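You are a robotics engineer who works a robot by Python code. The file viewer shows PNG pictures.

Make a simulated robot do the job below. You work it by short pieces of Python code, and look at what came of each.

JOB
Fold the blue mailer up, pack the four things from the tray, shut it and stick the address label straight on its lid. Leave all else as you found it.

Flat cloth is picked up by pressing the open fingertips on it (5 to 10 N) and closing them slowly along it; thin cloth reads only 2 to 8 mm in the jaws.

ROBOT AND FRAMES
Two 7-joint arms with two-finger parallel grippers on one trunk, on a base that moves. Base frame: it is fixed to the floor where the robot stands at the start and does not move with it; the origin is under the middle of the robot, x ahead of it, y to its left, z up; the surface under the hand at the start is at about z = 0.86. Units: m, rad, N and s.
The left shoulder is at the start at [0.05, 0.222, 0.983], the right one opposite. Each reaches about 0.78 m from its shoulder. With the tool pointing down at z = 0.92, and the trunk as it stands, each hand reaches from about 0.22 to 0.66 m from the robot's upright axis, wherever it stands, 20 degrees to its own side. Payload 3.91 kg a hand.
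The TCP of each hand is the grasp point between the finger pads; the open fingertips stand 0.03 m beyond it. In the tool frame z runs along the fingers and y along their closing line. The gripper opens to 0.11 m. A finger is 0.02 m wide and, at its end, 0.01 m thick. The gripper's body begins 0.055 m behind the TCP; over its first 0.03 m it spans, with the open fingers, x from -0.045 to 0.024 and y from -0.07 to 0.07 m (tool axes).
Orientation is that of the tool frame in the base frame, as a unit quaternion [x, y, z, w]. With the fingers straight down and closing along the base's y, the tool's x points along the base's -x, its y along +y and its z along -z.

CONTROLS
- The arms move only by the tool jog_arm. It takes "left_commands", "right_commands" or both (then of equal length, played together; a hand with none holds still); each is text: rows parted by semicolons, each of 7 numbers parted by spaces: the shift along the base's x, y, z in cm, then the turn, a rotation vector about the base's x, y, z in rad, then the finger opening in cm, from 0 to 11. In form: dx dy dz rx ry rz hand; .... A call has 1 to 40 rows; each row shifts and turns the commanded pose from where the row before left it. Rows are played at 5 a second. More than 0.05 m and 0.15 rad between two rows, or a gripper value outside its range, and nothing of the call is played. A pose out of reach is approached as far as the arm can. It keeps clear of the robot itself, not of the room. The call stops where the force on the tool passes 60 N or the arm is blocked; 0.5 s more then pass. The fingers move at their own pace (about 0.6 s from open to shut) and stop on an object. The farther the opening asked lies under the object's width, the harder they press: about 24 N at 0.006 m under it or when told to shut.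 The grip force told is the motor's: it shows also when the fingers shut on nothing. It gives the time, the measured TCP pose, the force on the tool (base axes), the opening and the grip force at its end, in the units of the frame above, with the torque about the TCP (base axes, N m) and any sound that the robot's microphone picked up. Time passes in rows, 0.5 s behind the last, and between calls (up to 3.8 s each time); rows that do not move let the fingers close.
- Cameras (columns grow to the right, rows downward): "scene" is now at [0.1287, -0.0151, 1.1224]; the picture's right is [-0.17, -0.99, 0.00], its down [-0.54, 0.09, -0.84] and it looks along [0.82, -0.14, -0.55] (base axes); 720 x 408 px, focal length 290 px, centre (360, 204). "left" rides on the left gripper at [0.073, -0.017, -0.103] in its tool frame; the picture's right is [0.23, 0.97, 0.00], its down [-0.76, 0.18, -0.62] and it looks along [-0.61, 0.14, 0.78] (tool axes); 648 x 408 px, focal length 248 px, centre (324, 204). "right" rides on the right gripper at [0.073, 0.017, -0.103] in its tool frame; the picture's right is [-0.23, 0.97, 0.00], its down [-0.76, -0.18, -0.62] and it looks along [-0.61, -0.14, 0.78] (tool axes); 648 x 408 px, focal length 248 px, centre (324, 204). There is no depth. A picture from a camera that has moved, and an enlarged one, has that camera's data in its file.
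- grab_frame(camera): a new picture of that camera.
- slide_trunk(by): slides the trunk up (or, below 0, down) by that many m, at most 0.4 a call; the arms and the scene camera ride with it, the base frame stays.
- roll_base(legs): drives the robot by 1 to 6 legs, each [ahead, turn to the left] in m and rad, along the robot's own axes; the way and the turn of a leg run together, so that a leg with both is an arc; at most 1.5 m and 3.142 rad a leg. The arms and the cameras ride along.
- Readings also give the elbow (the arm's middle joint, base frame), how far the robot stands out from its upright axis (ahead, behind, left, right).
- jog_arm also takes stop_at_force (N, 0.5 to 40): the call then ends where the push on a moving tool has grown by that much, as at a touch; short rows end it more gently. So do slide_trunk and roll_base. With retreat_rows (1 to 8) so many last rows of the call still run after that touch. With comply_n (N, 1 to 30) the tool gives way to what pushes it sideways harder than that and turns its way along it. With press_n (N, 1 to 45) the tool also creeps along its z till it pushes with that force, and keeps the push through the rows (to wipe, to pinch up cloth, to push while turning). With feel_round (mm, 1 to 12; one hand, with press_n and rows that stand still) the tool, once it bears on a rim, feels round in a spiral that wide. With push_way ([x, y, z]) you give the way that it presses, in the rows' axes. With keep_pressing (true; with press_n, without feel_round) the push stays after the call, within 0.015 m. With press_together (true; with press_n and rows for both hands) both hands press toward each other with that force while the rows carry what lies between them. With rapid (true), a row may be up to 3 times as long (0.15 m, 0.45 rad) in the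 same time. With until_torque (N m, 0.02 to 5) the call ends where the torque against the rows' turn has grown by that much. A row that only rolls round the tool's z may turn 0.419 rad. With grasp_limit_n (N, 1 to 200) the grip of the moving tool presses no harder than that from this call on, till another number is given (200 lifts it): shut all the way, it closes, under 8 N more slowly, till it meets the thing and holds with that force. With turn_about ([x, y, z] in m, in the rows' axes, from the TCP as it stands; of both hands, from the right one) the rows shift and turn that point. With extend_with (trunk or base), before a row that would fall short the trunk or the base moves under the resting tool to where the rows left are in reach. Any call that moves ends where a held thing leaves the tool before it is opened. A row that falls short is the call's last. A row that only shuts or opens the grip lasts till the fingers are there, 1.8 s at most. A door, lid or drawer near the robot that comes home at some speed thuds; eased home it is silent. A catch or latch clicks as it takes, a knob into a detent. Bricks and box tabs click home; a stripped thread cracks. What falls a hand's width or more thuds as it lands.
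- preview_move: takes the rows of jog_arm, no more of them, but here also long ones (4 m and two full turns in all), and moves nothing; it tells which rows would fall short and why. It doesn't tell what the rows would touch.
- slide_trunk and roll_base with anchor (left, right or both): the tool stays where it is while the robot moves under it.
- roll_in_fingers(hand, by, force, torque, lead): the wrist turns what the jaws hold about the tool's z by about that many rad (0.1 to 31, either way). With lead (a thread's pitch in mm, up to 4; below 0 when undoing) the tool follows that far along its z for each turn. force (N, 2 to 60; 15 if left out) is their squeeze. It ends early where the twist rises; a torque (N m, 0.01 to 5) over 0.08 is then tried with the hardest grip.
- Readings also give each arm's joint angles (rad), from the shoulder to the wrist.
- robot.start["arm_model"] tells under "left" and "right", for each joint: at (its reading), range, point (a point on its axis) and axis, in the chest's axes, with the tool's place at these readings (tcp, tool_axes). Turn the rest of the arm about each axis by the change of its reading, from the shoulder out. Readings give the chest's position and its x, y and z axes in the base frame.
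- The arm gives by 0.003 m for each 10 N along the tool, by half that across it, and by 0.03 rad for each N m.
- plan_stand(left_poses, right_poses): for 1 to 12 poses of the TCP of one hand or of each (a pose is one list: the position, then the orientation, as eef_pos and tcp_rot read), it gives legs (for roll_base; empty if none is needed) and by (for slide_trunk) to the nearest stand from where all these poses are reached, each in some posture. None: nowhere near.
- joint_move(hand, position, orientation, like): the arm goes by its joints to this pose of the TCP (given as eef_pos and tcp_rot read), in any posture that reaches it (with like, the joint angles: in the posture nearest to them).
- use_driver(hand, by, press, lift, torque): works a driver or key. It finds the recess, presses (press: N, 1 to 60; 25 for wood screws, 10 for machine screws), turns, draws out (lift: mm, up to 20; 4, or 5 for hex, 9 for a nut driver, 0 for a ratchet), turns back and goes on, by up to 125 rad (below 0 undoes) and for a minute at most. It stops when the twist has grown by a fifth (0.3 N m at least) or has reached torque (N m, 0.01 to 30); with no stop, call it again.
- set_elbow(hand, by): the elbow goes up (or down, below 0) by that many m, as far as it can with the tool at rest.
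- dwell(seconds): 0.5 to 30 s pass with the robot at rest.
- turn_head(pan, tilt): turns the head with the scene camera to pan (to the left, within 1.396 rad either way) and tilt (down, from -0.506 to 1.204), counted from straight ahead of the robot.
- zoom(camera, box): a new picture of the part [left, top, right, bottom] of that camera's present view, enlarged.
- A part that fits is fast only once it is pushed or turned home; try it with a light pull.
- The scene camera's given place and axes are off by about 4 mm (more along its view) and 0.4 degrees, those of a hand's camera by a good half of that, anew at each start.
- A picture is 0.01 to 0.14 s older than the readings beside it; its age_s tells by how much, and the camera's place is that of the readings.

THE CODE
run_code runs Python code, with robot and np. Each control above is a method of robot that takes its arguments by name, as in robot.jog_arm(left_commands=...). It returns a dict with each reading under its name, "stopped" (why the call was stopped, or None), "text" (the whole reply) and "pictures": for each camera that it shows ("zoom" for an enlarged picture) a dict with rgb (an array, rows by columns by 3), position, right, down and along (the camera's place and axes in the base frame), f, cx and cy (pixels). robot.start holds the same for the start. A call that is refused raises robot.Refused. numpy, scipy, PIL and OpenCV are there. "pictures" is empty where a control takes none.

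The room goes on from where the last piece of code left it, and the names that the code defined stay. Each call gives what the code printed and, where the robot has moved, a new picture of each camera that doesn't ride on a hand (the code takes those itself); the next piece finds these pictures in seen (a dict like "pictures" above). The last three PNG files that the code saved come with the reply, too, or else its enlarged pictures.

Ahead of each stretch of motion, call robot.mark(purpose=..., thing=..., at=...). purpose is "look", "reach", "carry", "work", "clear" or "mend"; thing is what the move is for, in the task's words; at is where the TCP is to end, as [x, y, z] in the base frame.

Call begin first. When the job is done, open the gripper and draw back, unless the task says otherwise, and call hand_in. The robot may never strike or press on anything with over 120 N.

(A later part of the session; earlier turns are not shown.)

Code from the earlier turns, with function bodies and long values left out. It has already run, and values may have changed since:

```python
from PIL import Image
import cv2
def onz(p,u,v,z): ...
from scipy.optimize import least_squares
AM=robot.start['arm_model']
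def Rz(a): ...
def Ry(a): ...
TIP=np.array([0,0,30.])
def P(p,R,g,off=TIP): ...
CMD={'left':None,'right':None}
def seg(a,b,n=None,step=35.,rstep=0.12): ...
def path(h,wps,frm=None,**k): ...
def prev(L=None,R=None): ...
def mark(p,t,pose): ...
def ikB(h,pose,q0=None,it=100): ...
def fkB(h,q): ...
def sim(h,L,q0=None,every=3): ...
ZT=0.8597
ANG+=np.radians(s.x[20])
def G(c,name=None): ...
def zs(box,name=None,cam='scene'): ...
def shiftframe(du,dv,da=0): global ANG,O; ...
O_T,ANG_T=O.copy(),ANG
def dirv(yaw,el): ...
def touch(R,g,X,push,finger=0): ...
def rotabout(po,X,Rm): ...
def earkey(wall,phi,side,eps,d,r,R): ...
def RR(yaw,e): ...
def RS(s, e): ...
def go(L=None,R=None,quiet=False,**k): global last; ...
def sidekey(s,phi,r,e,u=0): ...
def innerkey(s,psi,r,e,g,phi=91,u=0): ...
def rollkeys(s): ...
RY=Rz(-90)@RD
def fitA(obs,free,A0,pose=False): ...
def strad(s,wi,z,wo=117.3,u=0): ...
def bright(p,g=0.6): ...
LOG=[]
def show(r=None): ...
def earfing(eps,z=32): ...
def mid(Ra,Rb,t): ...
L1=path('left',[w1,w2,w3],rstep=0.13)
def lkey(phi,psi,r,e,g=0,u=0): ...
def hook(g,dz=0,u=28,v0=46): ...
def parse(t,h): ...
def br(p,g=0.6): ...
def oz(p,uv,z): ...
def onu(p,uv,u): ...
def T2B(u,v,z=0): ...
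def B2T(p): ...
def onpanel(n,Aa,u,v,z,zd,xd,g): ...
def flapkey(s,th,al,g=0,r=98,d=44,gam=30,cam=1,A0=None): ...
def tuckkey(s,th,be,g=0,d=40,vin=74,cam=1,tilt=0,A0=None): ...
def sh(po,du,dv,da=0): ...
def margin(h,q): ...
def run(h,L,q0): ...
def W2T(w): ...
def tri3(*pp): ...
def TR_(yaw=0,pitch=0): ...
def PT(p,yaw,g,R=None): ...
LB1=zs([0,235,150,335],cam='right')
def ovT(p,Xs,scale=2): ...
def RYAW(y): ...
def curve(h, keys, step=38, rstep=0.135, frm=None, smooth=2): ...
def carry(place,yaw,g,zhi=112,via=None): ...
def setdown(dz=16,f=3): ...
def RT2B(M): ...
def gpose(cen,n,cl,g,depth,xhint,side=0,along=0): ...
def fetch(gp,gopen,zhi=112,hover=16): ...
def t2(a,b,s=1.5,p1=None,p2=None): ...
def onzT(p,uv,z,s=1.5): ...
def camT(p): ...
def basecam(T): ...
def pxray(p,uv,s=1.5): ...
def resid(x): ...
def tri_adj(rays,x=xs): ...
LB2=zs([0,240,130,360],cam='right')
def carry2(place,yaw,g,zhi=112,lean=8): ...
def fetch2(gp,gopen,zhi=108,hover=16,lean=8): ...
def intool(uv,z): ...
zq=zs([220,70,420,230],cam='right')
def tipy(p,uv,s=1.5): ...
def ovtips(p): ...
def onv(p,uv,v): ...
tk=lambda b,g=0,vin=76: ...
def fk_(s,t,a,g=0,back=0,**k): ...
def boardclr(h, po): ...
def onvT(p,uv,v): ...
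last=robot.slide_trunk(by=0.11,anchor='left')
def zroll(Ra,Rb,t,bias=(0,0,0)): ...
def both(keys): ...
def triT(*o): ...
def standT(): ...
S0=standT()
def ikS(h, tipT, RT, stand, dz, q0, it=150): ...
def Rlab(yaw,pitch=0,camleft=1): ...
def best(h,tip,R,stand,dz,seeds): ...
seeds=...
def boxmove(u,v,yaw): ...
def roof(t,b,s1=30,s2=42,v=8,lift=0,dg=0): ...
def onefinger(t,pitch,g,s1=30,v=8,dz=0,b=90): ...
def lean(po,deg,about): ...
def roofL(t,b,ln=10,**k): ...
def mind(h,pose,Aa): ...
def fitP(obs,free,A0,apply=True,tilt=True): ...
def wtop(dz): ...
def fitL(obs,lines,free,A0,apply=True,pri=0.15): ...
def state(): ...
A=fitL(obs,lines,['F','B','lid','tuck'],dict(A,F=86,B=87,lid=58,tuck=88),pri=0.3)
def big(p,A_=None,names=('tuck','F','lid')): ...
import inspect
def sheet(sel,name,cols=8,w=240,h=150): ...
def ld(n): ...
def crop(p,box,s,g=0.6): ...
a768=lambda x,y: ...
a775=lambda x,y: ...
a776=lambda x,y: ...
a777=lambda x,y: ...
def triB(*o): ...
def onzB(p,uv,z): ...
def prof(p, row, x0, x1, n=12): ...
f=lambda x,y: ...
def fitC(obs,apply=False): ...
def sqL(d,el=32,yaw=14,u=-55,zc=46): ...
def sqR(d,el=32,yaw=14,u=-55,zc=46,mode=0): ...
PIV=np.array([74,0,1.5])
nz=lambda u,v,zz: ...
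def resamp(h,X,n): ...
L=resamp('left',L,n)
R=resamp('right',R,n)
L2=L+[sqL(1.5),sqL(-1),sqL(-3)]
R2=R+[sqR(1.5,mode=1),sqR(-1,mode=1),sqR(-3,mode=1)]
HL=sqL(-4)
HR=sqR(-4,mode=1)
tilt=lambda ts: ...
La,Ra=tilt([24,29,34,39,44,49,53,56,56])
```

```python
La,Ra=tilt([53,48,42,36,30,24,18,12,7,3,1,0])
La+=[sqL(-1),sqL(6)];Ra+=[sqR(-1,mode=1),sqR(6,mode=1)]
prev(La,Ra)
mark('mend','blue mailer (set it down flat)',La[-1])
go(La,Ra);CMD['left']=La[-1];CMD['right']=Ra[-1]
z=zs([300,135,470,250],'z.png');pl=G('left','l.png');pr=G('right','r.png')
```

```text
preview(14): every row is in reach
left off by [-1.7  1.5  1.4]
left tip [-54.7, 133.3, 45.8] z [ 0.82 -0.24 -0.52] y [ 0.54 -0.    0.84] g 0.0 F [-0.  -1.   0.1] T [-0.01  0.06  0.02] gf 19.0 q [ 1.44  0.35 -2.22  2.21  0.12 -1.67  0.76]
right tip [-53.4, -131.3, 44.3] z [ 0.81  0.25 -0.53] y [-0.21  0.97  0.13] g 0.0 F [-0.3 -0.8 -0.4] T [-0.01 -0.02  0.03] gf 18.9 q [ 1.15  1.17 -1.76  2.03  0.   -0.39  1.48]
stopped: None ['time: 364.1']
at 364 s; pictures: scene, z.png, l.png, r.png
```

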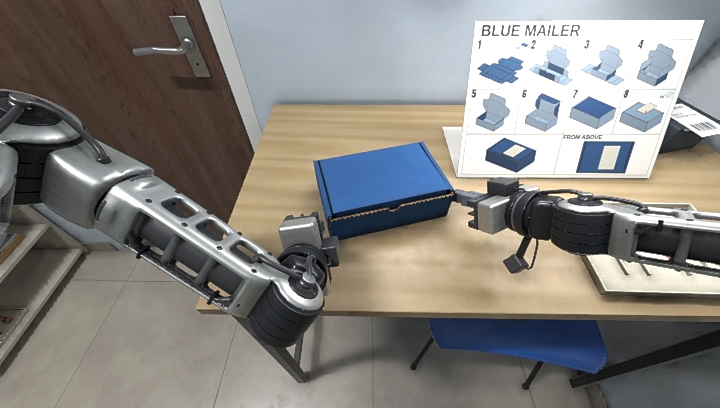

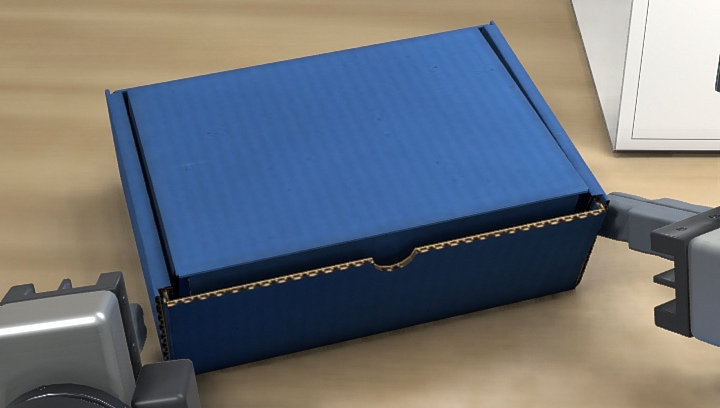

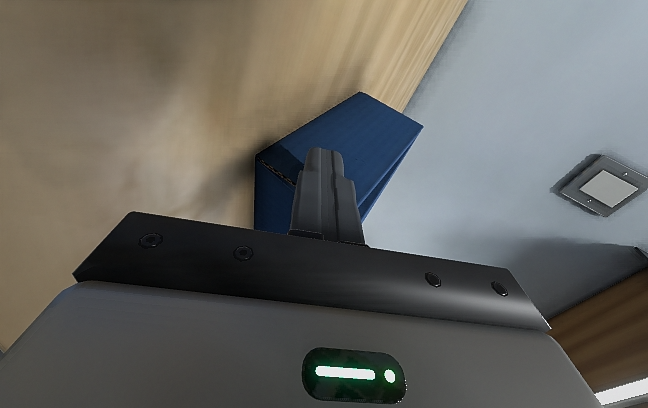

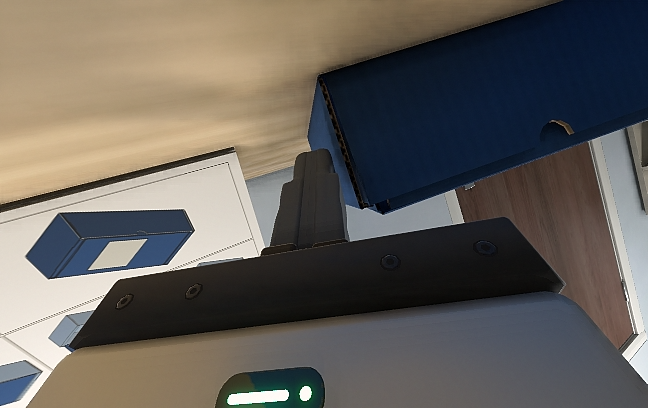

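```python
oS=[(z,(-75.5,115.5,76),(158,294)),(z,(75.5,115.5,76),(106.5,91)),(z,(-75.5,-115.5,76),(608,199)),(z,(75.5,-115.5,76),(493,22.5)),(z,(-75,-113,0.5),(574,289))]
fitC(oS,True);shiftframe(-1,0.5,0)
A.update(lid=88,B=89.5)
Rp=Ry(-8)@RY
pz=lambda zz,u=-52,v=0:P([u,v,zz],Rp,0,off=(0,-10,30))
a=CMD['left']
kl=[P([-58,142,80],mid(a[1],Rp,0.15),0),P([-58,128,112],mid(a[1],Rp,0.4),0),P([-52,30,114],mid(a[1],Rp,0.95),0),pz(90,u=-58)]
L=curve('left',kl,step=34)
for l in L:print(np.round(l[0]+l[1]@TIP),round(mind('left',l,A),1))
prev(L)
mark('work','mailer lid (press it shut)',pz(75,u=-58))
go(L=L)
go(L=seg(CMD['left'],pz(69,u=-58),n=7),stop_at_force=7)
z=zs([300,135,470,250],'z.png');pl=G('left','l.png');pr=G('right','r.png')
```

```text
du,dv,da [ 8.5 -1.8 -0.6] res [ 0.9  0.9  0.7 -1.2  0.6  0.4 -0.9 -1.3 -1.3  1.3]
[-59. 139.  72.] 13.1
[-58. 136.  94.] 16.0
[-57. 123. 106.] 21.4
[-56. 103. 111.] 23.3
[-55.  79. 112.] 25.5
[-53.  54. 112.] 26.7
[-51.  26. 108.] 23.8
[-48.   0.  91.] 8.4
preview(8): every row is in reach
left tip [-48.3, 0.7, 92.3] z [ 0.13  0.01 -0.99] y [ 0.99 -0.    0.13] g 0.0 F [-0.3  0.2  0. ] T [0.   0.03 0.01] gf 18.8 q [ 1.56  0.03 -1.68  1.34  1.45 -1.47  0.01]
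right tip [-59.5, -130.5, 44.4] z [ 0.81  0.26 -0.53] y [-0.22  0.97  0.13] g 0.0 F [-0.  -0.5 -0.6] T [ 0.02 -0.    0.03] gf 18.4 q [ 1.14  1.16 -1.75  2.02 -0.01 -0.38  1.49]
stopped: None ['time: 366.2']
left tip [-47.4, 0.4, 71.8] z [ 0.13  0.   -0.99] y [ 0.99 -0.    0.13] g 0.0 F [-0.2  0.2  4.4] T [ 0.07  0.02 -0.02] gf 18.6 q [ 1.52  0.02 -1.7   1.33  1.42 -1.44  0.01]
right tip [-59.6, -130.7, 44.4] z [ 0.81  0.26 -0.53] y [-0.22  0.97  0.13] g 0.0 F [-0.7  0.4  0.1] T [-0.01 -0.01  0.01] gf 19.2 q [ 1.14  1.16 -1.75  2.02 -0.01 -0.38  1.49]
stopped: None ['time: 367.8']
at 368 s; pictures: scene, z.png, l.png, r.png
```

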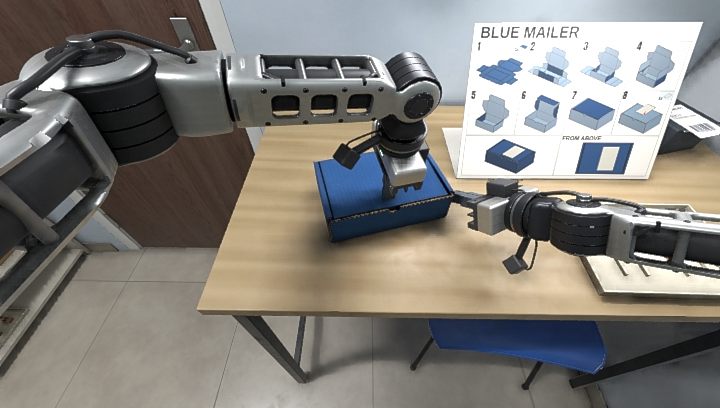

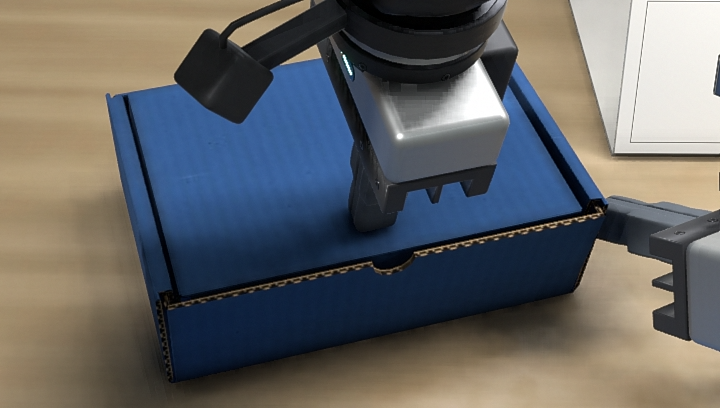

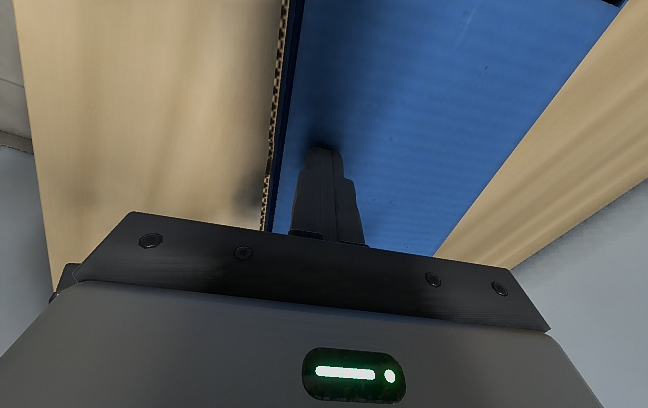

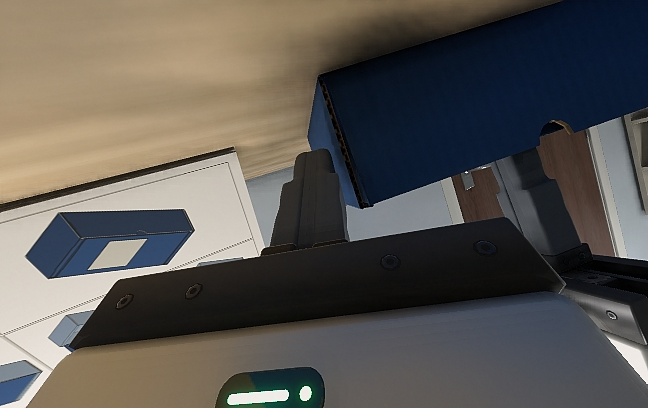

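```python
zb1=zs([570,135,645,180],None);zb2=zs([610,85,680,130],None);zb3=zs([480,130,550,178],None);zb4=zs([640,90,720,160],None)
Image.fromarray(np.vstack([np.hstack([zb1['rgb'],zb2['rgb']]),np.hstack([zb3['rgb'],zb4['rgb']])])).save('a.png')
def fit_(im,w=720,h=408): return cv2.resize(np.asarray(im),(w,h))
Image.fromarray(np.vstack([np.hstack([fit_(br(LB1,0.7)),fit_(br(LB2,0.7))]),np.hstack([fit_(br(ld(708),0.7)),fit_(br(zq,0.7))])])).save('b.png')
print(standT(),last['text'])
```

```text
[-4.36738393e+02  3.26025282e-01  1.24881068e+00] time: 367.8
left_eef_pos: [0.6435, 0.043, 0.9613]
left_tcp_rot: [0.696, 0.715, 0.048, 0.043]
left_ft_force: [-0.2, 0.2, 4.4]
left_wrist_torque: [0.07, 0.02, -0.02]
left_gripper_width: 0.0
left_finger_force: 18.6
left_joint angles: [1.52, 0.023, -1.696, 1.328, 1.422, -1.442, 0.009]
left_elbow: [0.5903, 0.3276, 1.1901]
right_eef_pos: [0.6149, -0.0966, 0.9199]
right_tcp_rot: [-0.081, 0.87, 0.118, 0.472]
right_ft_force: [-0.7, 0.4, 0.1]
right_wrist_torque: [-0.01, -0.01, 0.01]
right_gripper_width: 0.0
right_finger_force: 19.2
right_joint angles: [1.138, 1.162, -1.752, 2.025, -0.01, -0.384, 1.492]
right_elbow: [0.2617, -0.3139, 1.1447]
left joints allow a turn about the tool's z of: [2.967, -2.967]
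trunk travel left (down, up): [-0.449, 0.033]
robot x, y, heading: [0.2024, 0.2, -0.223]
stands out: [0.516, 0.293, 0.293, 0.553]
chest position: [0.2029, 0.2, 1.208]
chest axes: [[0.9745, -0.2245, 0.0003], [0.2245, 0.9745, -0.0001], [-0.0003, 0.0001, 1.0]]
head pan, tilt: [-0.002, 0.869]
at 368 s; pictures: a.png, b.png
```

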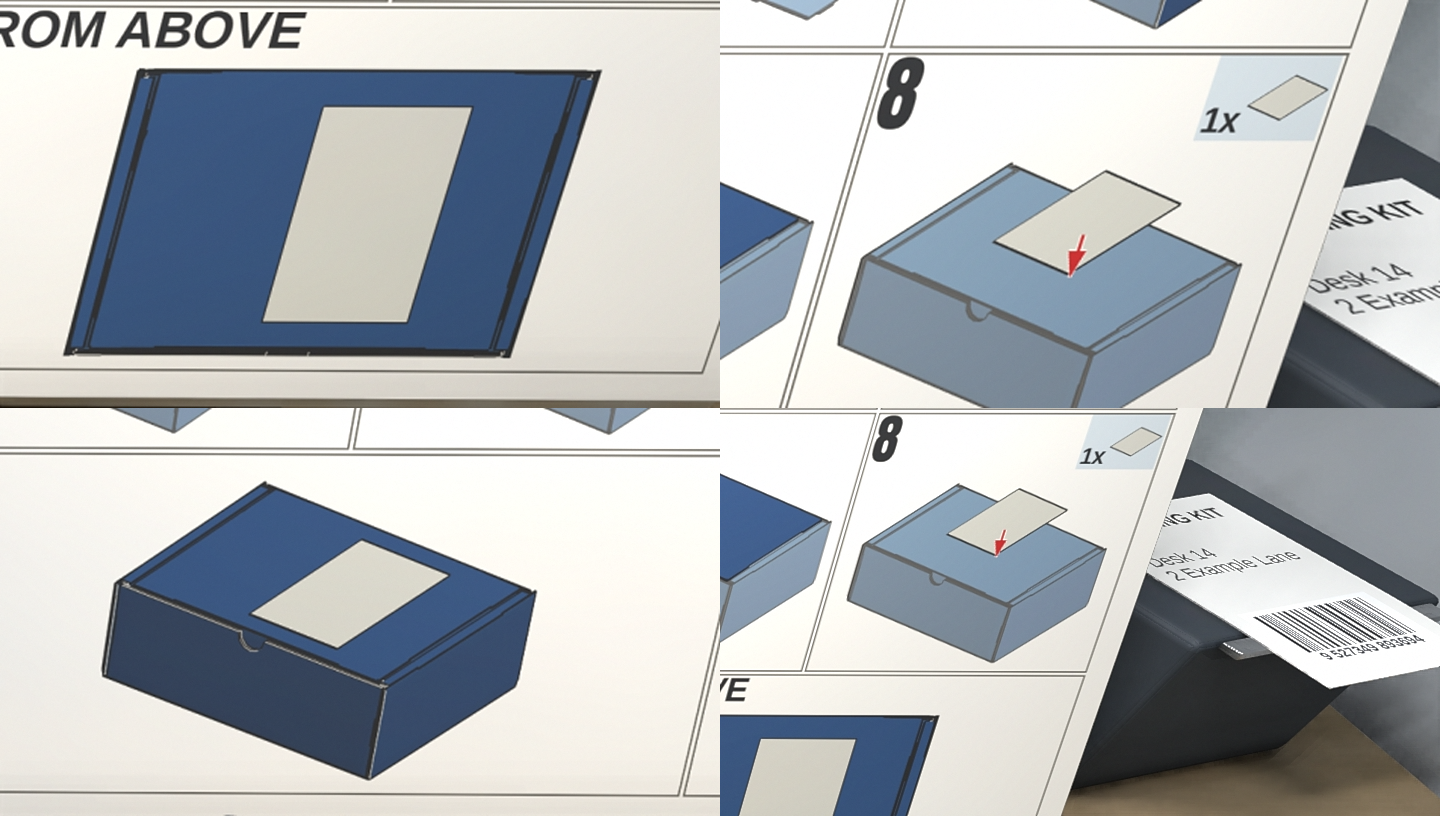

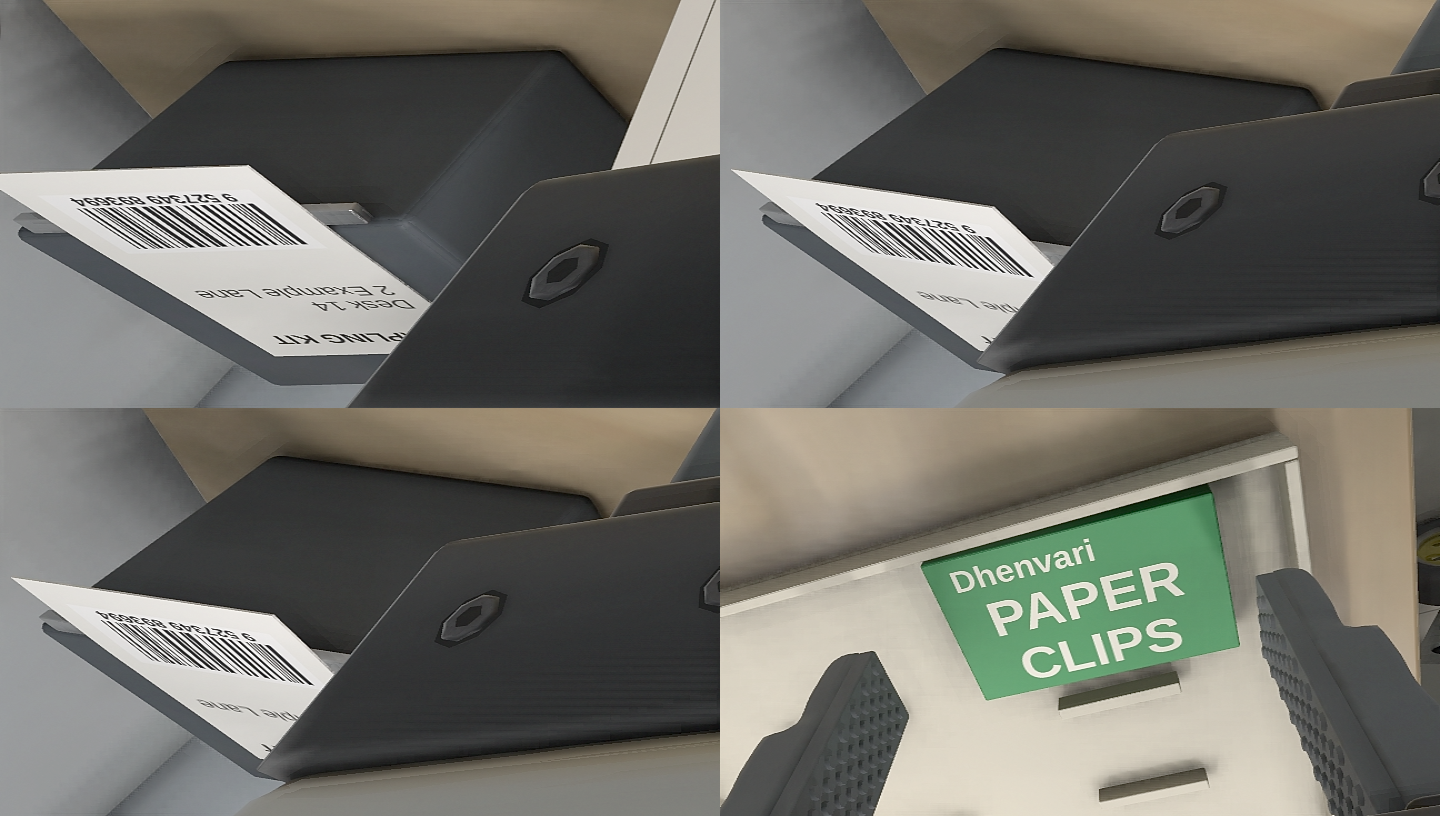

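```python
Hm=cv2.getPerspectiveTransform(np.float32([[138,69],[601,70],[510,357],[64,356]]),np.float32([[75.5,116],[75.5,-116],[-75.5,-116],[-75.5,116]]))
q_=cv2.perspectiveTransform(np.float32([[[323,106],[473,107],[408,323],[262,322]]]),Hm)[0];print(q_.round(1),q_.mean(0))
print(S0, 'box',B2T([0,0,0]),np.degrees(ANG-ANG_T), len(seeds))
print([l for l in LOG if 'drove' in l or 'leg' in l][:3])
print('chest z',(1.208-ZT)*1000)
for h in('left','right'):print(np.round(B2T(fkB(h,np.array(last[h+'_joint angles']))[2][1])))
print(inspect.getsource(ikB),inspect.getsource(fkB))
```

```text
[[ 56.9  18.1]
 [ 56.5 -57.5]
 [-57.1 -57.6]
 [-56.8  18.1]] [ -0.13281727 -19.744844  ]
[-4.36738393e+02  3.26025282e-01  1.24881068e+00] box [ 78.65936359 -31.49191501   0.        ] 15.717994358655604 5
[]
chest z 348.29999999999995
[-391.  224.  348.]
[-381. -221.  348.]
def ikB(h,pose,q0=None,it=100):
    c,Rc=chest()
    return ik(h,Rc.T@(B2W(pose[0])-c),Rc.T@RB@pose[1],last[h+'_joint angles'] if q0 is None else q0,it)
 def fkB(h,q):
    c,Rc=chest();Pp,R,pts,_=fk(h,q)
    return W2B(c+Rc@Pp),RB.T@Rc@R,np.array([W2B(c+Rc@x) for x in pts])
at 368 s; pictures: none, as the robot has not moved
```

```python
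rng=np.random.default_rng(0)
RG=np.array(AM['right']['range'])
def sols(h,tip,R,stand,dz,n=40):
    out=[]
    for i in range(n):
        q0=rng.uniform(RG[:,0]*0.8,RG[:,1]*0.8);q0[0]=rng.uniform(0,2);q0[1]=rng.uniform(0,1.5)
        q,e=ikS(h,tip,R,stand,dz,q0,120)
        if e<1e-3: out.append(q)
    return out
def elbT(h,q,stand,dz):
    p=B2T(fkB(h,q)[2][3]);Rr=Rz(stand[2]-S0[2]);return Rr@(p-[S0[0],S0[1],0])+[stand[0],stand[1],dz]
byaw=np.degrees(ANG-ANG_T)
tipL=B2T([-45,-20,88]);RL_=Rlab(byaw,8);tipP=np.array([222,-755,76.]);RP_=Rlab(13.5,0)
for stand,dz in[((-475,-250,0),-110),((-475,-250,0),-200)]:
  for nm,tip,R in[('pick',tipP,RP_),('lay',tipL,RL_)]:
    S=sols('right',tip,R,stand,dz);S.sort(key=lambda q:(q[5]>0,q[2]))
    print(stand,dz,nm)
    for q in S:
        if margin('right',q)>0.1:print('  ',np.round(q,2),round(margin('right',q),2),np.round(elbT('right',q,stand,dz)))
```

```text
(-475, -250, 0) -110 pick
   [ 1.47  0.86 -2.34  0.62 -1.86 -0.8  -0.74] 0.22 [-222. -689.  204.]
   [ 1.34  0.92 -1.92  0.62 -2.23 -0.71 -0.68] 0.58 [-235. -697.  186.]
   [ 1.14  0.92 -1.37  0.62 -2.74 -0.63 -0.52] 0.12 [-246. -698.  160.]
   [ 0.9   0.82 -0.6   0.62  2.7  -0.63 -0.2 ] 0.16 [-249. -683.  121.]
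   [ 0.89  0.81 -0.56  0.62  2.65 -0.64 -0.18] 0.21 [-249. -681.  119.]
   [ 0.86  0.77 -0.36  0.62  2.42 -0.67 -0.11] 0.44 [-246. -674.  110.]
   [ 0.84  0.59  0.21  0.62  1.76 -0.83  0.03] 0.58 [-229. -642.   90.]
   [ 0.86  0.54  0.37  0.62  1.59 -0.88  0.03] 0.58 [-222. -632.   89.]
   [ 0.87  0.52  0.43  0.61  1.52 -0.9   0.03] 0.58 [-219. -628.   89.]
   [ 0.87  0.52  0.44  0.62  1.52 -0.9   0.03] 0.58 [-219. -628.   89.]
   [ 0.87  0.52  0.44  0.62  1.52 -0.9   0.03] 0.58 [-219. -628.   89.]
   [ 0.89  0.49  0.56  0.62  1.39 -0.95  0.02] 0.58 [-213. -621.   90.]
   [ 0.96  0.42  0.82  0.62  1.12 -1.03 -0.01] 0.58 [-199. -606.   96.]
   [ 0.96  0.41  0.83  0.62  1.11 -1.04 -0.01] 0.58 [-198. -605.   97.]
   [ 1.06  0.35  1.15  0.62  0.79 -1.13 -0.09] 0.58 [-182. -592.  112.]
   [ 1.08  0.34  1.22  0.62  0.72 -1.15 -0.1 ] 0.58 [-179. -590.  116.]
   [ 1.09  0.34  1.24  0.62  0.7  -1.15 -0.11] 0.58 [-178. -590.  118.]
   [ 1.23  0.32  1.62  0.62  0.32 -1.22 -0.24] 0.58 [-165. -586.  145.]
   [ 1.32  0.92 -1.86  0.62  0.86  0.7   2.48] 0.52 [-237. -697.  184.]
   [ 1.28  0.93 -1.75  0.62  0.76  0.68  2.51] 0.49 [-239. -698.  179.]
   [ 1.25  0.93 -1.67  0.62  0.69  0.67  2.53] 0.47 [-241. -698.  175.]
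   [ 1.19  0.93 -1.52  0.61  0.55  0.65  2.58] 0.43 [-243. -698.  168.]
   [ 1.02  0.9  -1.02  0.62  0.04  0.61  2.76] 0.24 [-249. -694.  143.]
   [ 1.    0.89 -0.96  0.61 -0.03  0.61  2.79] 0.21 [-249. -692.  139.]
(-475, -250, 0) -110 lay
   [ 1.61 -0.25 -2.01  1.53  0.15 -1.43 -2.71] 0.15 [-140. -382.  242.]
   [ 0.81 -0.19 -1.28  1.53 -0.55 -1.26  2.76] 0.21 [-210. -398.   44.]
   [ 0.61 -0.27 -1.1   1.53 -0.7  -1.14  2.57] 0.13 [-255. -376.   12.]
   [ 0.93 -0.16 -1.38  1.53  2.68  1.32 -0.27] 0.18 [-190. -405.   67.]
(-475, -250, 0) -200 pick
   [ 1.65  1.03 -2.07  0.84 -2.32 -0.56 -0.56] 0.5 [-256. -718.  152.]
   [ 1.47  1.06 -1.7   0.84 -2.67 -0.5  -0.41] 0.19 [-263. -722.  129.]
   [ 0.98  0.94 -0.61  0.84  2.42 -0.54  0.19] 0.44 [-262. -706.   59.]
   [ 0.95  0.91 -0.49  0.84  2.29 -0.57  0.24] 0.58 [-260. -701.   51.]
   [ 0.89  0.81 -0.22  0.84  1.98 -0.66  0.34] 0.8 [-251. -685.   33.]
   [ 0.88  0.78 -0.14  0.84  1.89 -0.69  0.36] 0.8 [-247. -680.   28.]
   [ 0.93  0.52  0.45  0.84  1.27 -0.96  0.36] 0.8 [-210. -628.   12.]
   [ 0.94  0.52  0.45  0.84  1.27 -0.96  0.36] 0.8 [-209. -627.   12.]
   [ 0.94  0.5   0.48  0.84  1.24 -0.98  0.35] 0.8 [-207. -624.   12.]
   [ 0.98  0.45  0.61  0.84  1.11 -1.04  0.32] 0.8 [-197. -612.   16.]
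   [ 1.    0.42  0.69  0.84  1.03 -1.07  0.3 ] 0.8 [-191. -605.   19.]
   [ 1.05  0.38  0.8   0.84  0.92 -1.12  0.27] 0.78 [-183. -596.   25.]
   [ 1.3   0.25  1.37  0.84  0.37 -1.29  0.02] 0.65 [-150. -565.   77.]
   [ 1.31  0.25  1.37  0.84  0.36 -1.29  0.02] 0.65 [-150. -565.   78.]
   [ 1.63  0.29  2.04  0.84 -0.3  -1.3  -0.32] 0.53 [-145. -575.  157.]
   [ 1.64  0.29  2.04  0.84 -0.3  -1.3  -0.32] 0.52 [-145. -575.  157.]
   [ 1.73  0.35  2.26  0.84 -0.52 -1.26 -0.43] 0.31 [-152. -589.  179.]
   [ 1.76  0.37  2.32  0.84 -0.58 -1.24 -0.46] 0.24 [-155. -594.  185.]
   [ 1.37  1.06 -1.5   0.84  0.27  0.48  2.83] 0.17 [-265. -722.  117.]
   [ 1.34  1.06 -1.43  0.84  0.21  0.48  2.86] 0.14 [-265. -722.  113.]
   [ 1.33  1.06 -1.41  0.84  0.19  0.48  2.88] 0.13 [-266. -722.  112.]
   [ 0.94  0.9  -0.48  0.84 -0.87  0.57 -2.9 ] 0.1 [-259. -700.   50.]
   [ 0.93  0.89 -0.42  0.84 -0.93  0.59 -2.87] 0.13 [-258. -697.   47.]
   [ 0.92  0.87 -0.39  0.84 -0.97  0.6  -2.86] 0.14 [-257. -696.   44.]
   [ 0.92  0.87 -0.39  0.84 -0.97  0.6  -2.86] 0.14 [-257. -695.   44.]
   [ 0.88  0.69  0.07  0.84 -1.48  0.78 -2.76] 0.24 [-236. -663.   18.]
   [ 0.89  0.64  0.19  0.84 -1.6   0.83 -2.76] 0.25 [-228. -652.   14.]
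(-475, -250, 0) -200 lay
   [ 1.11 -0.2  -1.28  1.61 -0.27 -1.44  2.75] 0.2 [-164. -395.   25.]
at 368 s; pictures: none, as the robot has not moved
```

```python
sdP=[np.array(x) for x in([1.34,0.92,-1.92,0.62,-2.23,-0.71,-0.68],[1.32,0.92,-1.86,0.62,0.86,0.7,2.48],[0.87,0.52,0.44,0.62,1.52,-0.9,0.03],[1.23,0.32,1.62,0.62,0.32,-1.22,-0.24])]
sdL=[np.array(x) for x in([0.81,0.1,-1.28,1.53,-0.55,-1.26,2.6],[0.93,0.1,-1.38,1.53,2.5,1.32,-0.4],[1.4,0.2,-1.9,1.53,0,-1.2,-2.9],[0.3,0.2,-0.8,1.5,-1,-0.9,2.3],[1.3,0.3,-1.9,1.6,0,-1.0,2.9])]
sdLf=[np.array([1.5,0.05,-1.7,1.0,1.3,-1.2,0.1]),np.array([1.0,0.3,-0.9,1.0,1.3,-1.2,0.1])]
tipF=B2T([48,-20,76])
for stand in[(-475,-250,0),(-510,-250,10),(-550,-270,20),(-475,-250,20),(-520,-200,0),(-500,-150,0),(-580,-290,30)]:
  for dz in(-50,-130):
    print(stand,dz)
    m,q=best('right',tipP,RP_,stand,dz,sdP);print('   pick',None if q is None else (round(m,2),np.round(q,2)))
    for s_ in sdL:
        q,e=ikS('right',tipL,RL_,stand,dz,s_)
        if e<1e-3 and margin('right',q)>0.15:print('   lay',round(margin('right',q),2),np.round(q,2),np.round(elbT('right',q,stand,dz)))
    print('   left',[(t,None if best('left',tipF,Ry(-t)@RY,stand,dz,sdLf)[0] is None else round(best('left',tipF,Ry(-t)@RY,stand,dz,sdLf)[1][3],2)) for t in(20,35,50)])
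```

```text
(-475, -250, 0) -50
   pick None
   lay 0.24 [ 0.8  -0.16 -1.41  1.43  2.53  1.21 -0.19] [-214. -406.   98.]
   lay 0.16 [ 1.29 -0.2  -1.92  1.43 -0.15 -1.4  -2.84] [-150. -394.  213.]
   left [(20, np.float64(1.36)), (35, np.float64(1.63)), (50, np.float64(1.8))]
(-475, -250, 0) -130
   pick (np.float64(0.65), array([ 0.87,  0.53,  0.41,  0.69,  1.49, -0.9 ,  0.12]))
   lay 0.2 [ 0.82 -0.21 -1.24  1.56 -0.53 -1.28  2.7 ] [-209. -393.   28.]
   lay 0.19 [ 0.89 -0.18 -1.3   1.56  2.67  1.32 -0.37] [-196. -399.   41.]
   left [(20, np.float64(1.34)), (35, np.float64(1.63)), (50, np.float64(1.84))]
(-510, -250, 10) -50
   pick None
   lay 0.3 [ 0.82  0.02 -1.31  1.48  2.56  1.24 -0.17] [-206. -408.   99.]
   lay 0.19 [ 1.32 -0.   -1.9   1.48 -0.13 -1.43 -2.82] [-142. -391.  219.]
   lay 0.16 [ 0.38 -0.24 -0.77  1.48 -0.94 -0.87  2.54] [-319. -356.   39.]
   left [(20, np.float64(0.81)), (35, np.float64(1.21)), (50, np.float64(1.43))]
(-510, -250, 10) -130
   pick (np.float64(0.59), array([ 0.81,  0.7 ,  0.52,  0.62,  1.55, -0.91,  0.08]))
   lay 0.29 [ 0.85 -0.03 -1.14  1.62 -0.5  -1.31  2.72] [-202. -394.   28.]
   lay 0.17 [ 0.92  0.   -1.22  1.62  2.69  1.35 -0.35] [-188. -400.   44.]
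   left [(20, np.float64(0.77)), (35, np.float64(1.21)), (50, np.float64(1.47))]
(-550, -270, 20) -50
   pick None
   lay 0.28 [ 0.85  0.15 -1.23  1.46  2.59  1.24 -0.14] [-204. -408.  107.]
   lay 0.21 [ 1.34  0.16 -1.89  1.46 -0.11 -1.41 -2.79] [-146. -389.  226.]
   lay 0.26 [ 0.46 -0.14 -0.65  1.46 -0.91 -0.9   2.58] [-309. -363.   43.]
   left [(20, None), (35, np.float64(0.33)), (50, np.float64(0.89))]
(-550, -270, 20) -130
   pick (np.float64(0.54), array([ 0.71,  0.83,  0.65,  0.58,  1.59, -0.89,  0.05]))
   lay 0.26 [ 0.87  0.11 -1.05  1.6  -0.48 -1.31  2.74] [-200. -397.   35.]
   lay 0.21 [ 0.55 -0.19 -0.61  1.6  -0.76 -1.04  2.34] [-294. -342.  -21.]
   left [(20, None), (35, np.float64(0.34)), (50, np.float64(0.94))]
(-475, -250, 20) -50
   pick (np.float64(0.73), array([ 0.34,  0.73,  0.89,  0.76,  1.73, -0.97, -0.03]))
   lay 0.35 [ 0.74  0.19 -1.29  1.73  2.51  1.45 -0.19] [-146. -408.   85.]
   lay 0.21 [ 1.32  0.17 -1.92  1.73 -0.14 -1.68 -2.79] [ -72. -375.  219.]
   lay 0.3 [ 0.27 -0.1  -0.75  1.73 -0.98 -1.03  2.53] [-281. -368.   18.]
   left [(20, np.float64(0.76)), (35, np.float64(1.18)), (50, np.float64(1.41))]
(-475, -250, 20) -130
   pick (np.float64(0.98), array([ 0.29,  0.78,  0.87,  1.01,  1.62, -0.94,  0.29]))
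   lay 0.3 [ 0.77  0.13 -1.12  1.86 -0.57 -1.52  2.7 ] [-144. -389.   11.]
   lay 0.23 [ 0.85  0.17 -1.19  1.86  2.63  1.56 -0.37] [-127. -393.   28.]
   lay 0.23 [ 0.37 -0.18 -0.73  1.86 -0.85 -1.17  2.3 ] [-262. -339.  -47.]
   left [(20, np.float64(0.72)), (35, np.float64(1.18)), (50, np.float64(1.45))]
(-520, -200, 0) -50
   pick None
   lay 0.26 [ 0.84 -0.01 -1.35  1.47  2.6   1.1  -0.19] [-245. -400.  103.]
   lay 0.18 [ 1.33 -0.04 -1.91  1.47 -0.17 -1.29 -2.82] [-183. -392.  221.]
   left [(20, np.float64(1.04)), (35, np.float64(1.37)), (50, np.float64(1.57))]
(-520, -200, 0) -130
   pick None
   lay 0.32 [ 0.86 -0.05 -1.17  1.6  -0.43 -1.18  2.68] [-240. -388.   31.]
   left [(20, np.float64(1.01)), (35, np.float64(1.37)), (50, np.float64(1.61))]
(-500, -150, 0) -50
   pick None
   lay 0.16 [ 0.71  0.14 -1.25  1.7  -0.58 -1.1   2.84] [-252. -395.   76.]
   lay 0.26 [ 0.8   0.17 -1.35  1.7   2.6   1.15 -0.21] [-234. -402.   94.]
   lay 0.2 [ 1.35  0.12 -1.95  1.7  -0.22 -1.36 -2.8 ] [-161. -390.  225.]
   lay 0.3 [ 0.31 -0.1  -0.81  1.7  -0.72 -0.8   2.37] [-347. -328.   22.]
   left [(20, np.float64(1.13)), (35, np.float64(1.43)), (50, np.float64(1.62))]
(-500, -150, 0) -130
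   pick None
   lay 0.35 [ 0.81  0.11 -1.16  1.83 -0.4  -1.23  2.65] [-229. -386.   18.]
   lay 0.23 [ 0.41 -0.17 -0.77  1.83 -0.56 -0.99  2.16] [-320. -308.  -43.]
   left [(20, np.float64(1.1)), (35, np.float64(1.43)), (50, np.float64(1.66))]
(-580, -290, 30) -50
   pick None
   lay 0.25 [ 0.85  0.31 -1.16  1.48  2.62  1.27 -0.11] [-196. -409.  114.]
   lay 0.24 [ 1.36  0.33 -1.89  1.48 -0.09 -1.42 -2.76] [-143. -386.  232.]
   lay 0.39 [ 0.49 -0.01 -0.55  1.49 -0.87 -0.95  2.61] [-298. -369.   43.]
   left [(20, None), (35, None), (50, None)]
(-580, -290, 30) -130
   pick (np.float64(0.52), array([ 0.53,  0.96,  0.84,  0.55,  1.64, -0.89,  0.04]))
   lay 0.23 [ 0.87  0.28 -0.98  1.62 -0.45 -1.33  2.77] [-193. -399.   41.]
   lay 0.35 [ 0.58 -0.05 -0.5   1.62 -0.73 -1.07  2.37] [-284. -348.  -20.]
   left [(20, None), (35, None), (50, None)]
at 368 s; pictures: none, as the robot has not moved
```

```python
ps=G('scene');zz_=zs([400,300,720,408],None);Image.fromarray(cv2.resize(br(ps,0.6)[280:408,220:720],None,fx=3,fy=3,interpolation=cv2.INTER_CUBIC)).save('a.png')
for nm,uv,zz in[('chair foot l',(412,369),0),('chair foot r',(527,389),0),('table foot',(301,381),0),('table foot r',(574,385),0),('seat l',(437,345),0.45),('seat r',(605,372),0.45),('seat m',(520,358),0.45)]:
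    print(nm,np.round(W2T(onz(ps,uv[0],uv[1],zz))))
for nm,p,uv in[('wall/table LB1',LB1,(40,10)),('wall/table LB1',LB1,(135,120))]:
    print(nm,p['rgb'].shape,onzT(p,(uv[0]*648/720,uv[1]),0,1))
RPr=lambda psi:Rlab(13.5+psi,0,-1);RLr=lambda psi,p=8:Ry(0)@Rlab(byaw+psi,p,-1)
sP=[np.array(x) for x in([1.34,0.92,-1.92,0.62,-2.23,-0.71,2.46],[1.32,0.92,-1.86,0.62,0.86,0.7,-0.66])]
sL=[np.array(x) for x in([1.3,0.1,-1.9,1.53,-0.1,-1.3,0.3],[0.9,0.1,-1.4,1.53,-0.5,-1.2,-0.3])]
for stand in[(-490,-310,10),(-500,-330,15),(-510,-350,15),(-520,-350,20),(-500,-300,20)]:
  for dz in(0,):
    print(stand,dz)
    for s_ in sP:
        q,e=ikS('right',tipP,RPr(-6),stand,dz,s_);print('   pick',round(e,4),round(margin('right',q),2),np.round(q,2),np.round(elbT('right',q,stand,dz)))
    for s_ in sL:
        q,e=ikS('right',tipL,RLr(-6),stand,dz,s_);print('   lay',round(e,4),round(margin('right',q),2),np.round(q,2),np.round(elbT('right',q,stand,dz)))
    print('   left',[(t,None if best('left',tipF,Ry(-t)@RY,stand,dz,sdLf)[0] is None else round(best('left',tipF,Ry(-t)@RY,stand,dz,sdLf)[1][3],2)) for t in(20,35,50)])
```

```text
chair foot l [ -67. -199. -860.]
chair foot r [-132. -636. -860.]
table foot [-113.  243. -860.]
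table foot r [-116. -823. -860.]
seat l [ -92. -206. -410.]
seat r [-154. -638. -410.]
seat m [-123. -426. -410.]
wall/table LB1 (408, 648, 3) [ 235.3 -849.1    0. ]
wall/table LB1 (408, 648, 3) [ 301.1 -852.4    0. ]
(-490, -310, 10) 0
   pick 0.0 0.76 [ 0.94  1.03 -1.62  0.8  -1.77 -0.69  1.88] [-225. -737.  246.]
   pick 0.0 0.76 [ 0.9   1.03 -1.54  0.8   1.33  0.67 -1.25] [-227. -738.  243.]
   lay 0.0001 0.08 [ 1.14 -0.32 -1.91  1.02 -0.17 -1.42  0.35] [-176. -367.  227.]
   lay 0.0001 0.11 [ 0.79 -0.29 -1.39  1.02 -0.72 -1.27  0.03] [-221. -382.  155.]
   left [(20, np.float64(0.94)), (35, np.float64(1.28)), (50, np.float64(1.47))]
(-500, -330, 15) 0
   pick 0.0 0.87 [ 0.88  1.14 -1.6   0.91 -1.63 -0.71  1.77] [-220. -756.  256.]
   pick 0.0 0.87 [ 0.83  1.14 -1.51  0.91  1.47  0.69 -1.37] [-223. -756.  253.]
   lay 0.0001 0.11 [ 1.15 -0.29 -1.89  0.98 -0.15 -1.42  0.36] [-176. -367.  229.]
   lay 0.0001 0.13 [ 0.82 -0.27 -1.35  0.98 -0.71 -1.29  0.05] [-218. -382.  159.]
   left [(20, np.float64(0.6)), (35, np.float64(1.06)), (50, np.float64(1.29))]
(-510, -350, 15) 0
   pick 0.0 0.89 [ 0.88  1.11 -1.56  0.92 -1.6  -0.67  1.7 ] [-225. -770.  252.]
   pick 0.0 0.89 [ 0.83  1.1  -1.47  0.92  1.5   0.65 -1.43] [-228. -770.  248.]
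   lay 0.0 0.02 [ 1.14 -0.38 -1.89  0.79 -0.14 -1.33  0.36] [-204. -365.  229.]
   lay 0.0 0.03 [ 0.86 -0.37 -1.35  0.79 -0.71 -1.22  0.11] [-235. -376.  176.]
   left [(20, np.float64(0.35)), (35, np.float64(0.96)), (50, np.float64(1.21))]
(-520, -350, 20) 0
   pick 0.0 0.89 [ 0.83  1.2  -1.59  0.93 -1.53 -0.73  1.73] [-216. -762.  262.]
   pick 0.0 0.89 [ 0.78  1.19 -1.51  0.93  1.57  0.71 -1.41] [-219. -763.  259.]
   lay 0.0 0.15 [ 1.16 -0.25 -1.87  0.89 -0.13 -1.39  0.37] [-186. -365.  231.]
   lay 0.0 0.15 [ 0.86 -0.25 -1.31  0.89 -0.69 -1.27  0.08] [-223. -380.  167.]
   left [(20, None), (35, np.float64(0.66)), (50, np.float64(0.99))]
(-500, -300, 20) 0
   pick 0.0 0.8 [ 0.83  1.23 -1.69  0.83 -1.6  -0.82  1.92] [-203. -720.  267.]
   pick 0.0 0.8 [ 0.78  1.23 -1.61  0.83  1.5   0.8  -1.22] [-206. -721.  264.]
   lay 0.0 0.34 [ 1.18 -0.06 -1.89  1.26 -0.16 -1.57  0.38] [-135. -363.  230.]
   lay 0.0 0.35 [ 0.77 -0.05 -1.32  1.26 -0.7  -1.39 -0.01] [-191. -387.  139.]
   left [(20, None), (35, np.float64(0.93)), (50, np.float64(1.18))]
at 368 s; pictures: a.png
```

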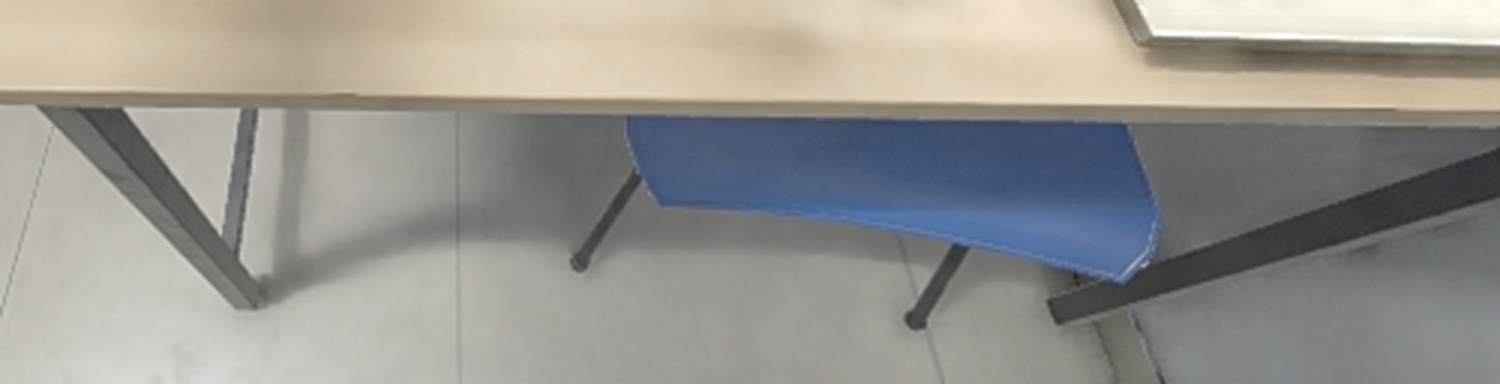

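```python
for uv in[(1092,330),(1115,384)]:print('skirt bottom',np.round(W2T(onz(ps,220+uv[0]/3,280+uv[1]/3,0))))
for zz in(0.06,0.08,0.1):print(zz,[np.round(W2T(onz(ps,220+uv[0]/3,280+uv[1]/3,zz))) for uv in[(1132,315),(1160,384)]])
def drive(st,legs,n=20):
    x,y,h=st[0],st[1],np.radians(st[2]);out=[]
    for d,t in legs:
        for i in range(n):
            x+=d*1000/n*np.cos(h+t/n/2);y+=d*1000/n*np.sin(h+t/n/2);h+=t/n;out.append((x,y,h))
    return np.array(out)
OB=np.array([[-113,243],[-67,-199],[-132,-636],[-116,-823]]+[[-92-62*t,-206-432*t] for t in np.linspace(0,1,8)])
def bclr(tr):
    m=1e3
    for x,y,h in tr:
        d=OB-[x,y];c,s=np.cos(h),np.sin(h);l=np.abs(np.c_[c*d[:,0]+s*d[:,1],-s*d[:,0]+c*d[:,1]])-(293-83)
        m=min(m,(np.linalg.norm(np.maximum(l,0),axis=1)-83-12).min())
    return m
from scipy.optimize import minimize
ST=np.array([-492,-288,20.])
res=[]
for t1 in(0.9,1.0,1.1,1.2,1.3):
  for d1 in(-0.08,-0.12,-0.16,-0.2):
    t3=np.radians(ST[2]-S0[2])-t1
    s=least_squares(lambda x:drive(S0,[(d1,t1),(x[0],0),(x[1],t3)])[-1,:2]-ST[:2],[-0.2,0.1])
    legs=[(d1,t1),(s.x[0],0),(s.x[1],t3)];tr=drive(S0,legs)
    print(np.round(legs,3).tolist(),'clr',round(bclr(tr)),'len',round(sum(abs(l[0]) for l in legs),2),'min u',round(tr[:,0].min()),'min v',round(tr[:,1].min()))
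```

```text
skirt bottom [-133. -854. -860.]
skirt bottom [-190. -855. -860.]
0.06 [array([-125., -872., -800.]), array([-195., -869., -800.])]
0.08 [array([-128., -859., -780.]), array([-197., -856., -780.])]
0.1 [array([-131., -845., -760.]), array([-199., -842., -760.])]
[[-0.08, 0.9], [-0.75, 0.0], [0.588, -0.573]] clr 8 len 1.42 min u -959 min v -632
[[-0.12, 0.9], [-0.772, 0.0], [0.648, -0.573]] clr 8 len 1.54 min u -1007 min v -668
[[-0.16, 0.9], [-0.795, 0.0], [0.709, -0.573]] clr 8 len 1.66 min u -1055 min v -703
[[-0.2, 0.9], [-0.817, 0.0], [0.769, -0.573]] clr 8 len 1.79 min u -1103 min v -738
[[-0.08, 1.0], [-0.608, 0.0], [0.433, -0.673]] clr 8 len 1.12 min u -821 min v -557
[[-0.12, 1.0], [-0.627, 0.0], [0.489, -0.673]] clr 8 len 1.24 min u -864 min v -592
[[-0.16, 1.0], [-0.646, 0.0], [0.546, -0.673]] clr 8 len 1.35 min u -907 min v -627
[[-0.2, 1.0], [-0.665, 0.0], [0.603, -0.673]] clr 8 len 1.47 min u -950 min v -662
[[-0.08, 1.1], [-0.502, 0.0], [0.313, -0.773]] clr 8 len 0.9 min u -719 min v -493
[[-0.12, 1.1], [-0.518, 0.0], [0.367, -0.773]] clr 8 len 1.01 min u -758 min v -528
[[-0.16, 1.1], [-0.535, 0.0], [0.421, -0.773]] clr 8 len 1.12 min u -797 min v -564
[[-0.2, 1.1], [-0.551, 0.0], [0.475, -0.773]] clr 8 len 1.23 min u -836 min v -599
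[[-0.08, 1.2], [-0.419, 0.0], [0.218, -0.873]] clr 8 len 0.72 min u -641 min v -437
[[-0.12, 1.2], [-0.433, 0.0], [0.27, -0.873]] clr 8 len 0.82 min u -677 min v -473
[[-0.16, 1.2], [-0.448, 0.0], [0.322, -0.873]] clr 8 len 0.93 min u -712 min v -508
[[-0.2, 1.2], [-0.462, 0.0], [0.374, -0.873]] clr 8 len 1.04 min u -748 min v -544
[[-0.08, 1.3], [-0.352, 0.0], [0.139, -0.973]] clr 8 len 0.57 min u -582 min v -387
[[-0.12, 1.3], [-0.365, 0.0], [0.189, -0.973]] clr 8 len 0.67 min u -614 min v -423
[[-0.16, 1.3], [-0.378, 0.0], [0.24, -0.973]] clr 8 len 0.78 min u -647 min v -459
[[-0.2, 1.3], [-0.391, 0.0], [0.29, -0.973]] clr 8 len 0.88 min u -679 min v -495
at 368 s; pictures: none, as the robot has not moved
```

```python
for t1 in(1.3,1.4,1.5):
  for d1 in(-0.06,-0.09,-0.12):
    t3=np.radians(ST[2]-S0[2])-t1
    s=least_squares(lambda x:drive(S0,[(d1,t1),(x[0],0),(x[1],t3)])[-1,:2]-ST[:2],[-0.2,0.1])
    legs=[(d1,t1),(s.x[0],0),(s.x[1],t3)];tr=drive(S0,legs)
    print(np.round(legs,3).tolist(),'clr',[round(bclr(tr[i:i+5])) for i in range(0,60,5)],'min u',round(tr[:,0].min()),'min v',round(tr[:,1].min()))
# emulate the new stand from the present one
def emu(po,stand):
    Rr=Rz(S0[2]-stand[2]);pT=B2T(po[0]);p=Rr@(pT-[stand[0],stand[1],0])+[S0[0],S0[1],0]
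    return (T2B(*p),Rr@po[1],po[2])
PTr=lambda tip,R,g:P(T2B(*tip),RT2B(R),g)
def rob(p,R,g):   # pose given in the robot's present axes
    st=standT();Rr=Rz(st[2]);return PTr(Rr@np.array(p,float)+[st[0],st[1],0],Rr@R,g)
psi=-2
pre=PTr(tipP-55*dirv(13.5+psi,0),Rlab(13.5+psi),24);pick=PTr(tipP,Rlab(13.5+psi),24)
lay=P([-45,-20,88],Rlab(psi,8),0)
trav=rob([470,-400,150],Rlab(-8,12),24)
print('travel pose at new stand',np.round(Rz(ST[2])@np.array([470,-400,150])+[ST[0],ST[1],0]))
a=CMD['right']
L0=curve('right',[sqR(40,mode=1,zc=75,u=-85),trav],step=45)
L1=path('right',[emu(pre,ST),emu(pick,ST)],frm=trav)
mids=[PTr([40,-700,130],Rlab(11),0),PTr([-20,-400,140],Rlab(13),0),P([-70,-20,120],Rlab(psi,6),0),lay]
L2=path('right',[emu(pre,ST)]+[emu(m,ST) for m in mids],frm=emu(pick,ST))
print(len(L0),len(L1),len(L2))
q=sim('right',L0,every=3);q=sim('right',L1,q,every=3);q=sim('right',L2,q,every=3)
```

```text
[[-0.06, 1.3], [-0.346, 0.0], [0.114, -0.973]] clr [18, 32, 91, 73, 89, 114, 114, 114, 75, 40, 17, 8] min u -566 min v -369
[[-0.09, 1.3], [-0.355, 0.0], [0.152, -0.973]] clr [22, 37, 96, 101, 117, 131, 131, 132, 95, 54, 24, 8] min u -590 min v -396
[[-0.12, 1.3], [-0.365, 0.0], [0.189, -0.973]] clr [26, 42, 102, 129, 145, 148, 148, 154, 111, 69, 32, 8] min u -614 min v -423
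[[-0.06, 1.4], [-0.291, 0.0], [0.049, -1.073]] clr [17, 36, 97, 68, 79, 102, 102, 102, 54, 20, 5, 1] min u -521 min v -324
[[-0.09, 1.4], [-0.3, 0.0], [0.085, -1.073]] clr [21, 40, 103, 95, 107, 120, 120, 120, 71, 35, 14, 5] min u -543 min v -351
[[-0.12, 1.4], [-0.309, 0.0], [0.122, -1.073]] clr [25, 45, 109, 121, 135, 138, 138, 138, 86, 46, 19, 8] min u -565 min v -378
[[-0.06, 1.5], [-0.245, 0.0], [-0.007, -1.173]] clr [17, 41, 86, 64, 75, 69, 63, 58, 42, 3, -9, -5] min u -492 min v -288
[[-0.09, 1.5], [-0.253, 0.0], [0.028, -1.173]] clr [21, 45, 104, 89, 93, 87, 81, 75, 54, 15, -1, -1] min u -508 min v -309
[[-0.12, 1.5], [-0.261, 0.0], [0.064, -1.173]] clr [24, 49, 116, 113, 107, 101, 95, 89, 70, 28, 8, 3] min u -528 min v -336
Traceback (most recent call last):
  File "code225", line 16, in <module>
    pre=PTr(tipP-55*dirv(13.5+psi,0),Rlab(13.5+psi),24);pick=PTr(tipP,Rlab(13.5+psi),24)
  File "code225", line 12, in <lambda>
    PTr=lambda tip,R,g:P(T2B(*tip),RT2B(R),g)
                         ~~~^^^^^^
  File "code120", line 7, in T2B
    c,s=np.cos(ANG_T),np.sin(ANG_T);return W2B([O_T[0]+(c*u-s*v)/1000,O_T[1]+(s*u+c*v)/1000,ZT+z/1000])
                                           ~~~^^^^^^^^^^^^^^^^^^^^^^^^^^^^^^^^^^^^^^^^^^^^^^^^^^^^^^^^^
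  File "code13", line 9, in W2B
    def W2B(P):return RB.T@(np.array(P,float)-OB)*1000
                            ~~~~~~~~~~~~~~~~~^~~
ValueError: operands could not be broadcast together with shapes (3,) (12,2)
at 368 s; pictures: none, as the robot has not moved
```

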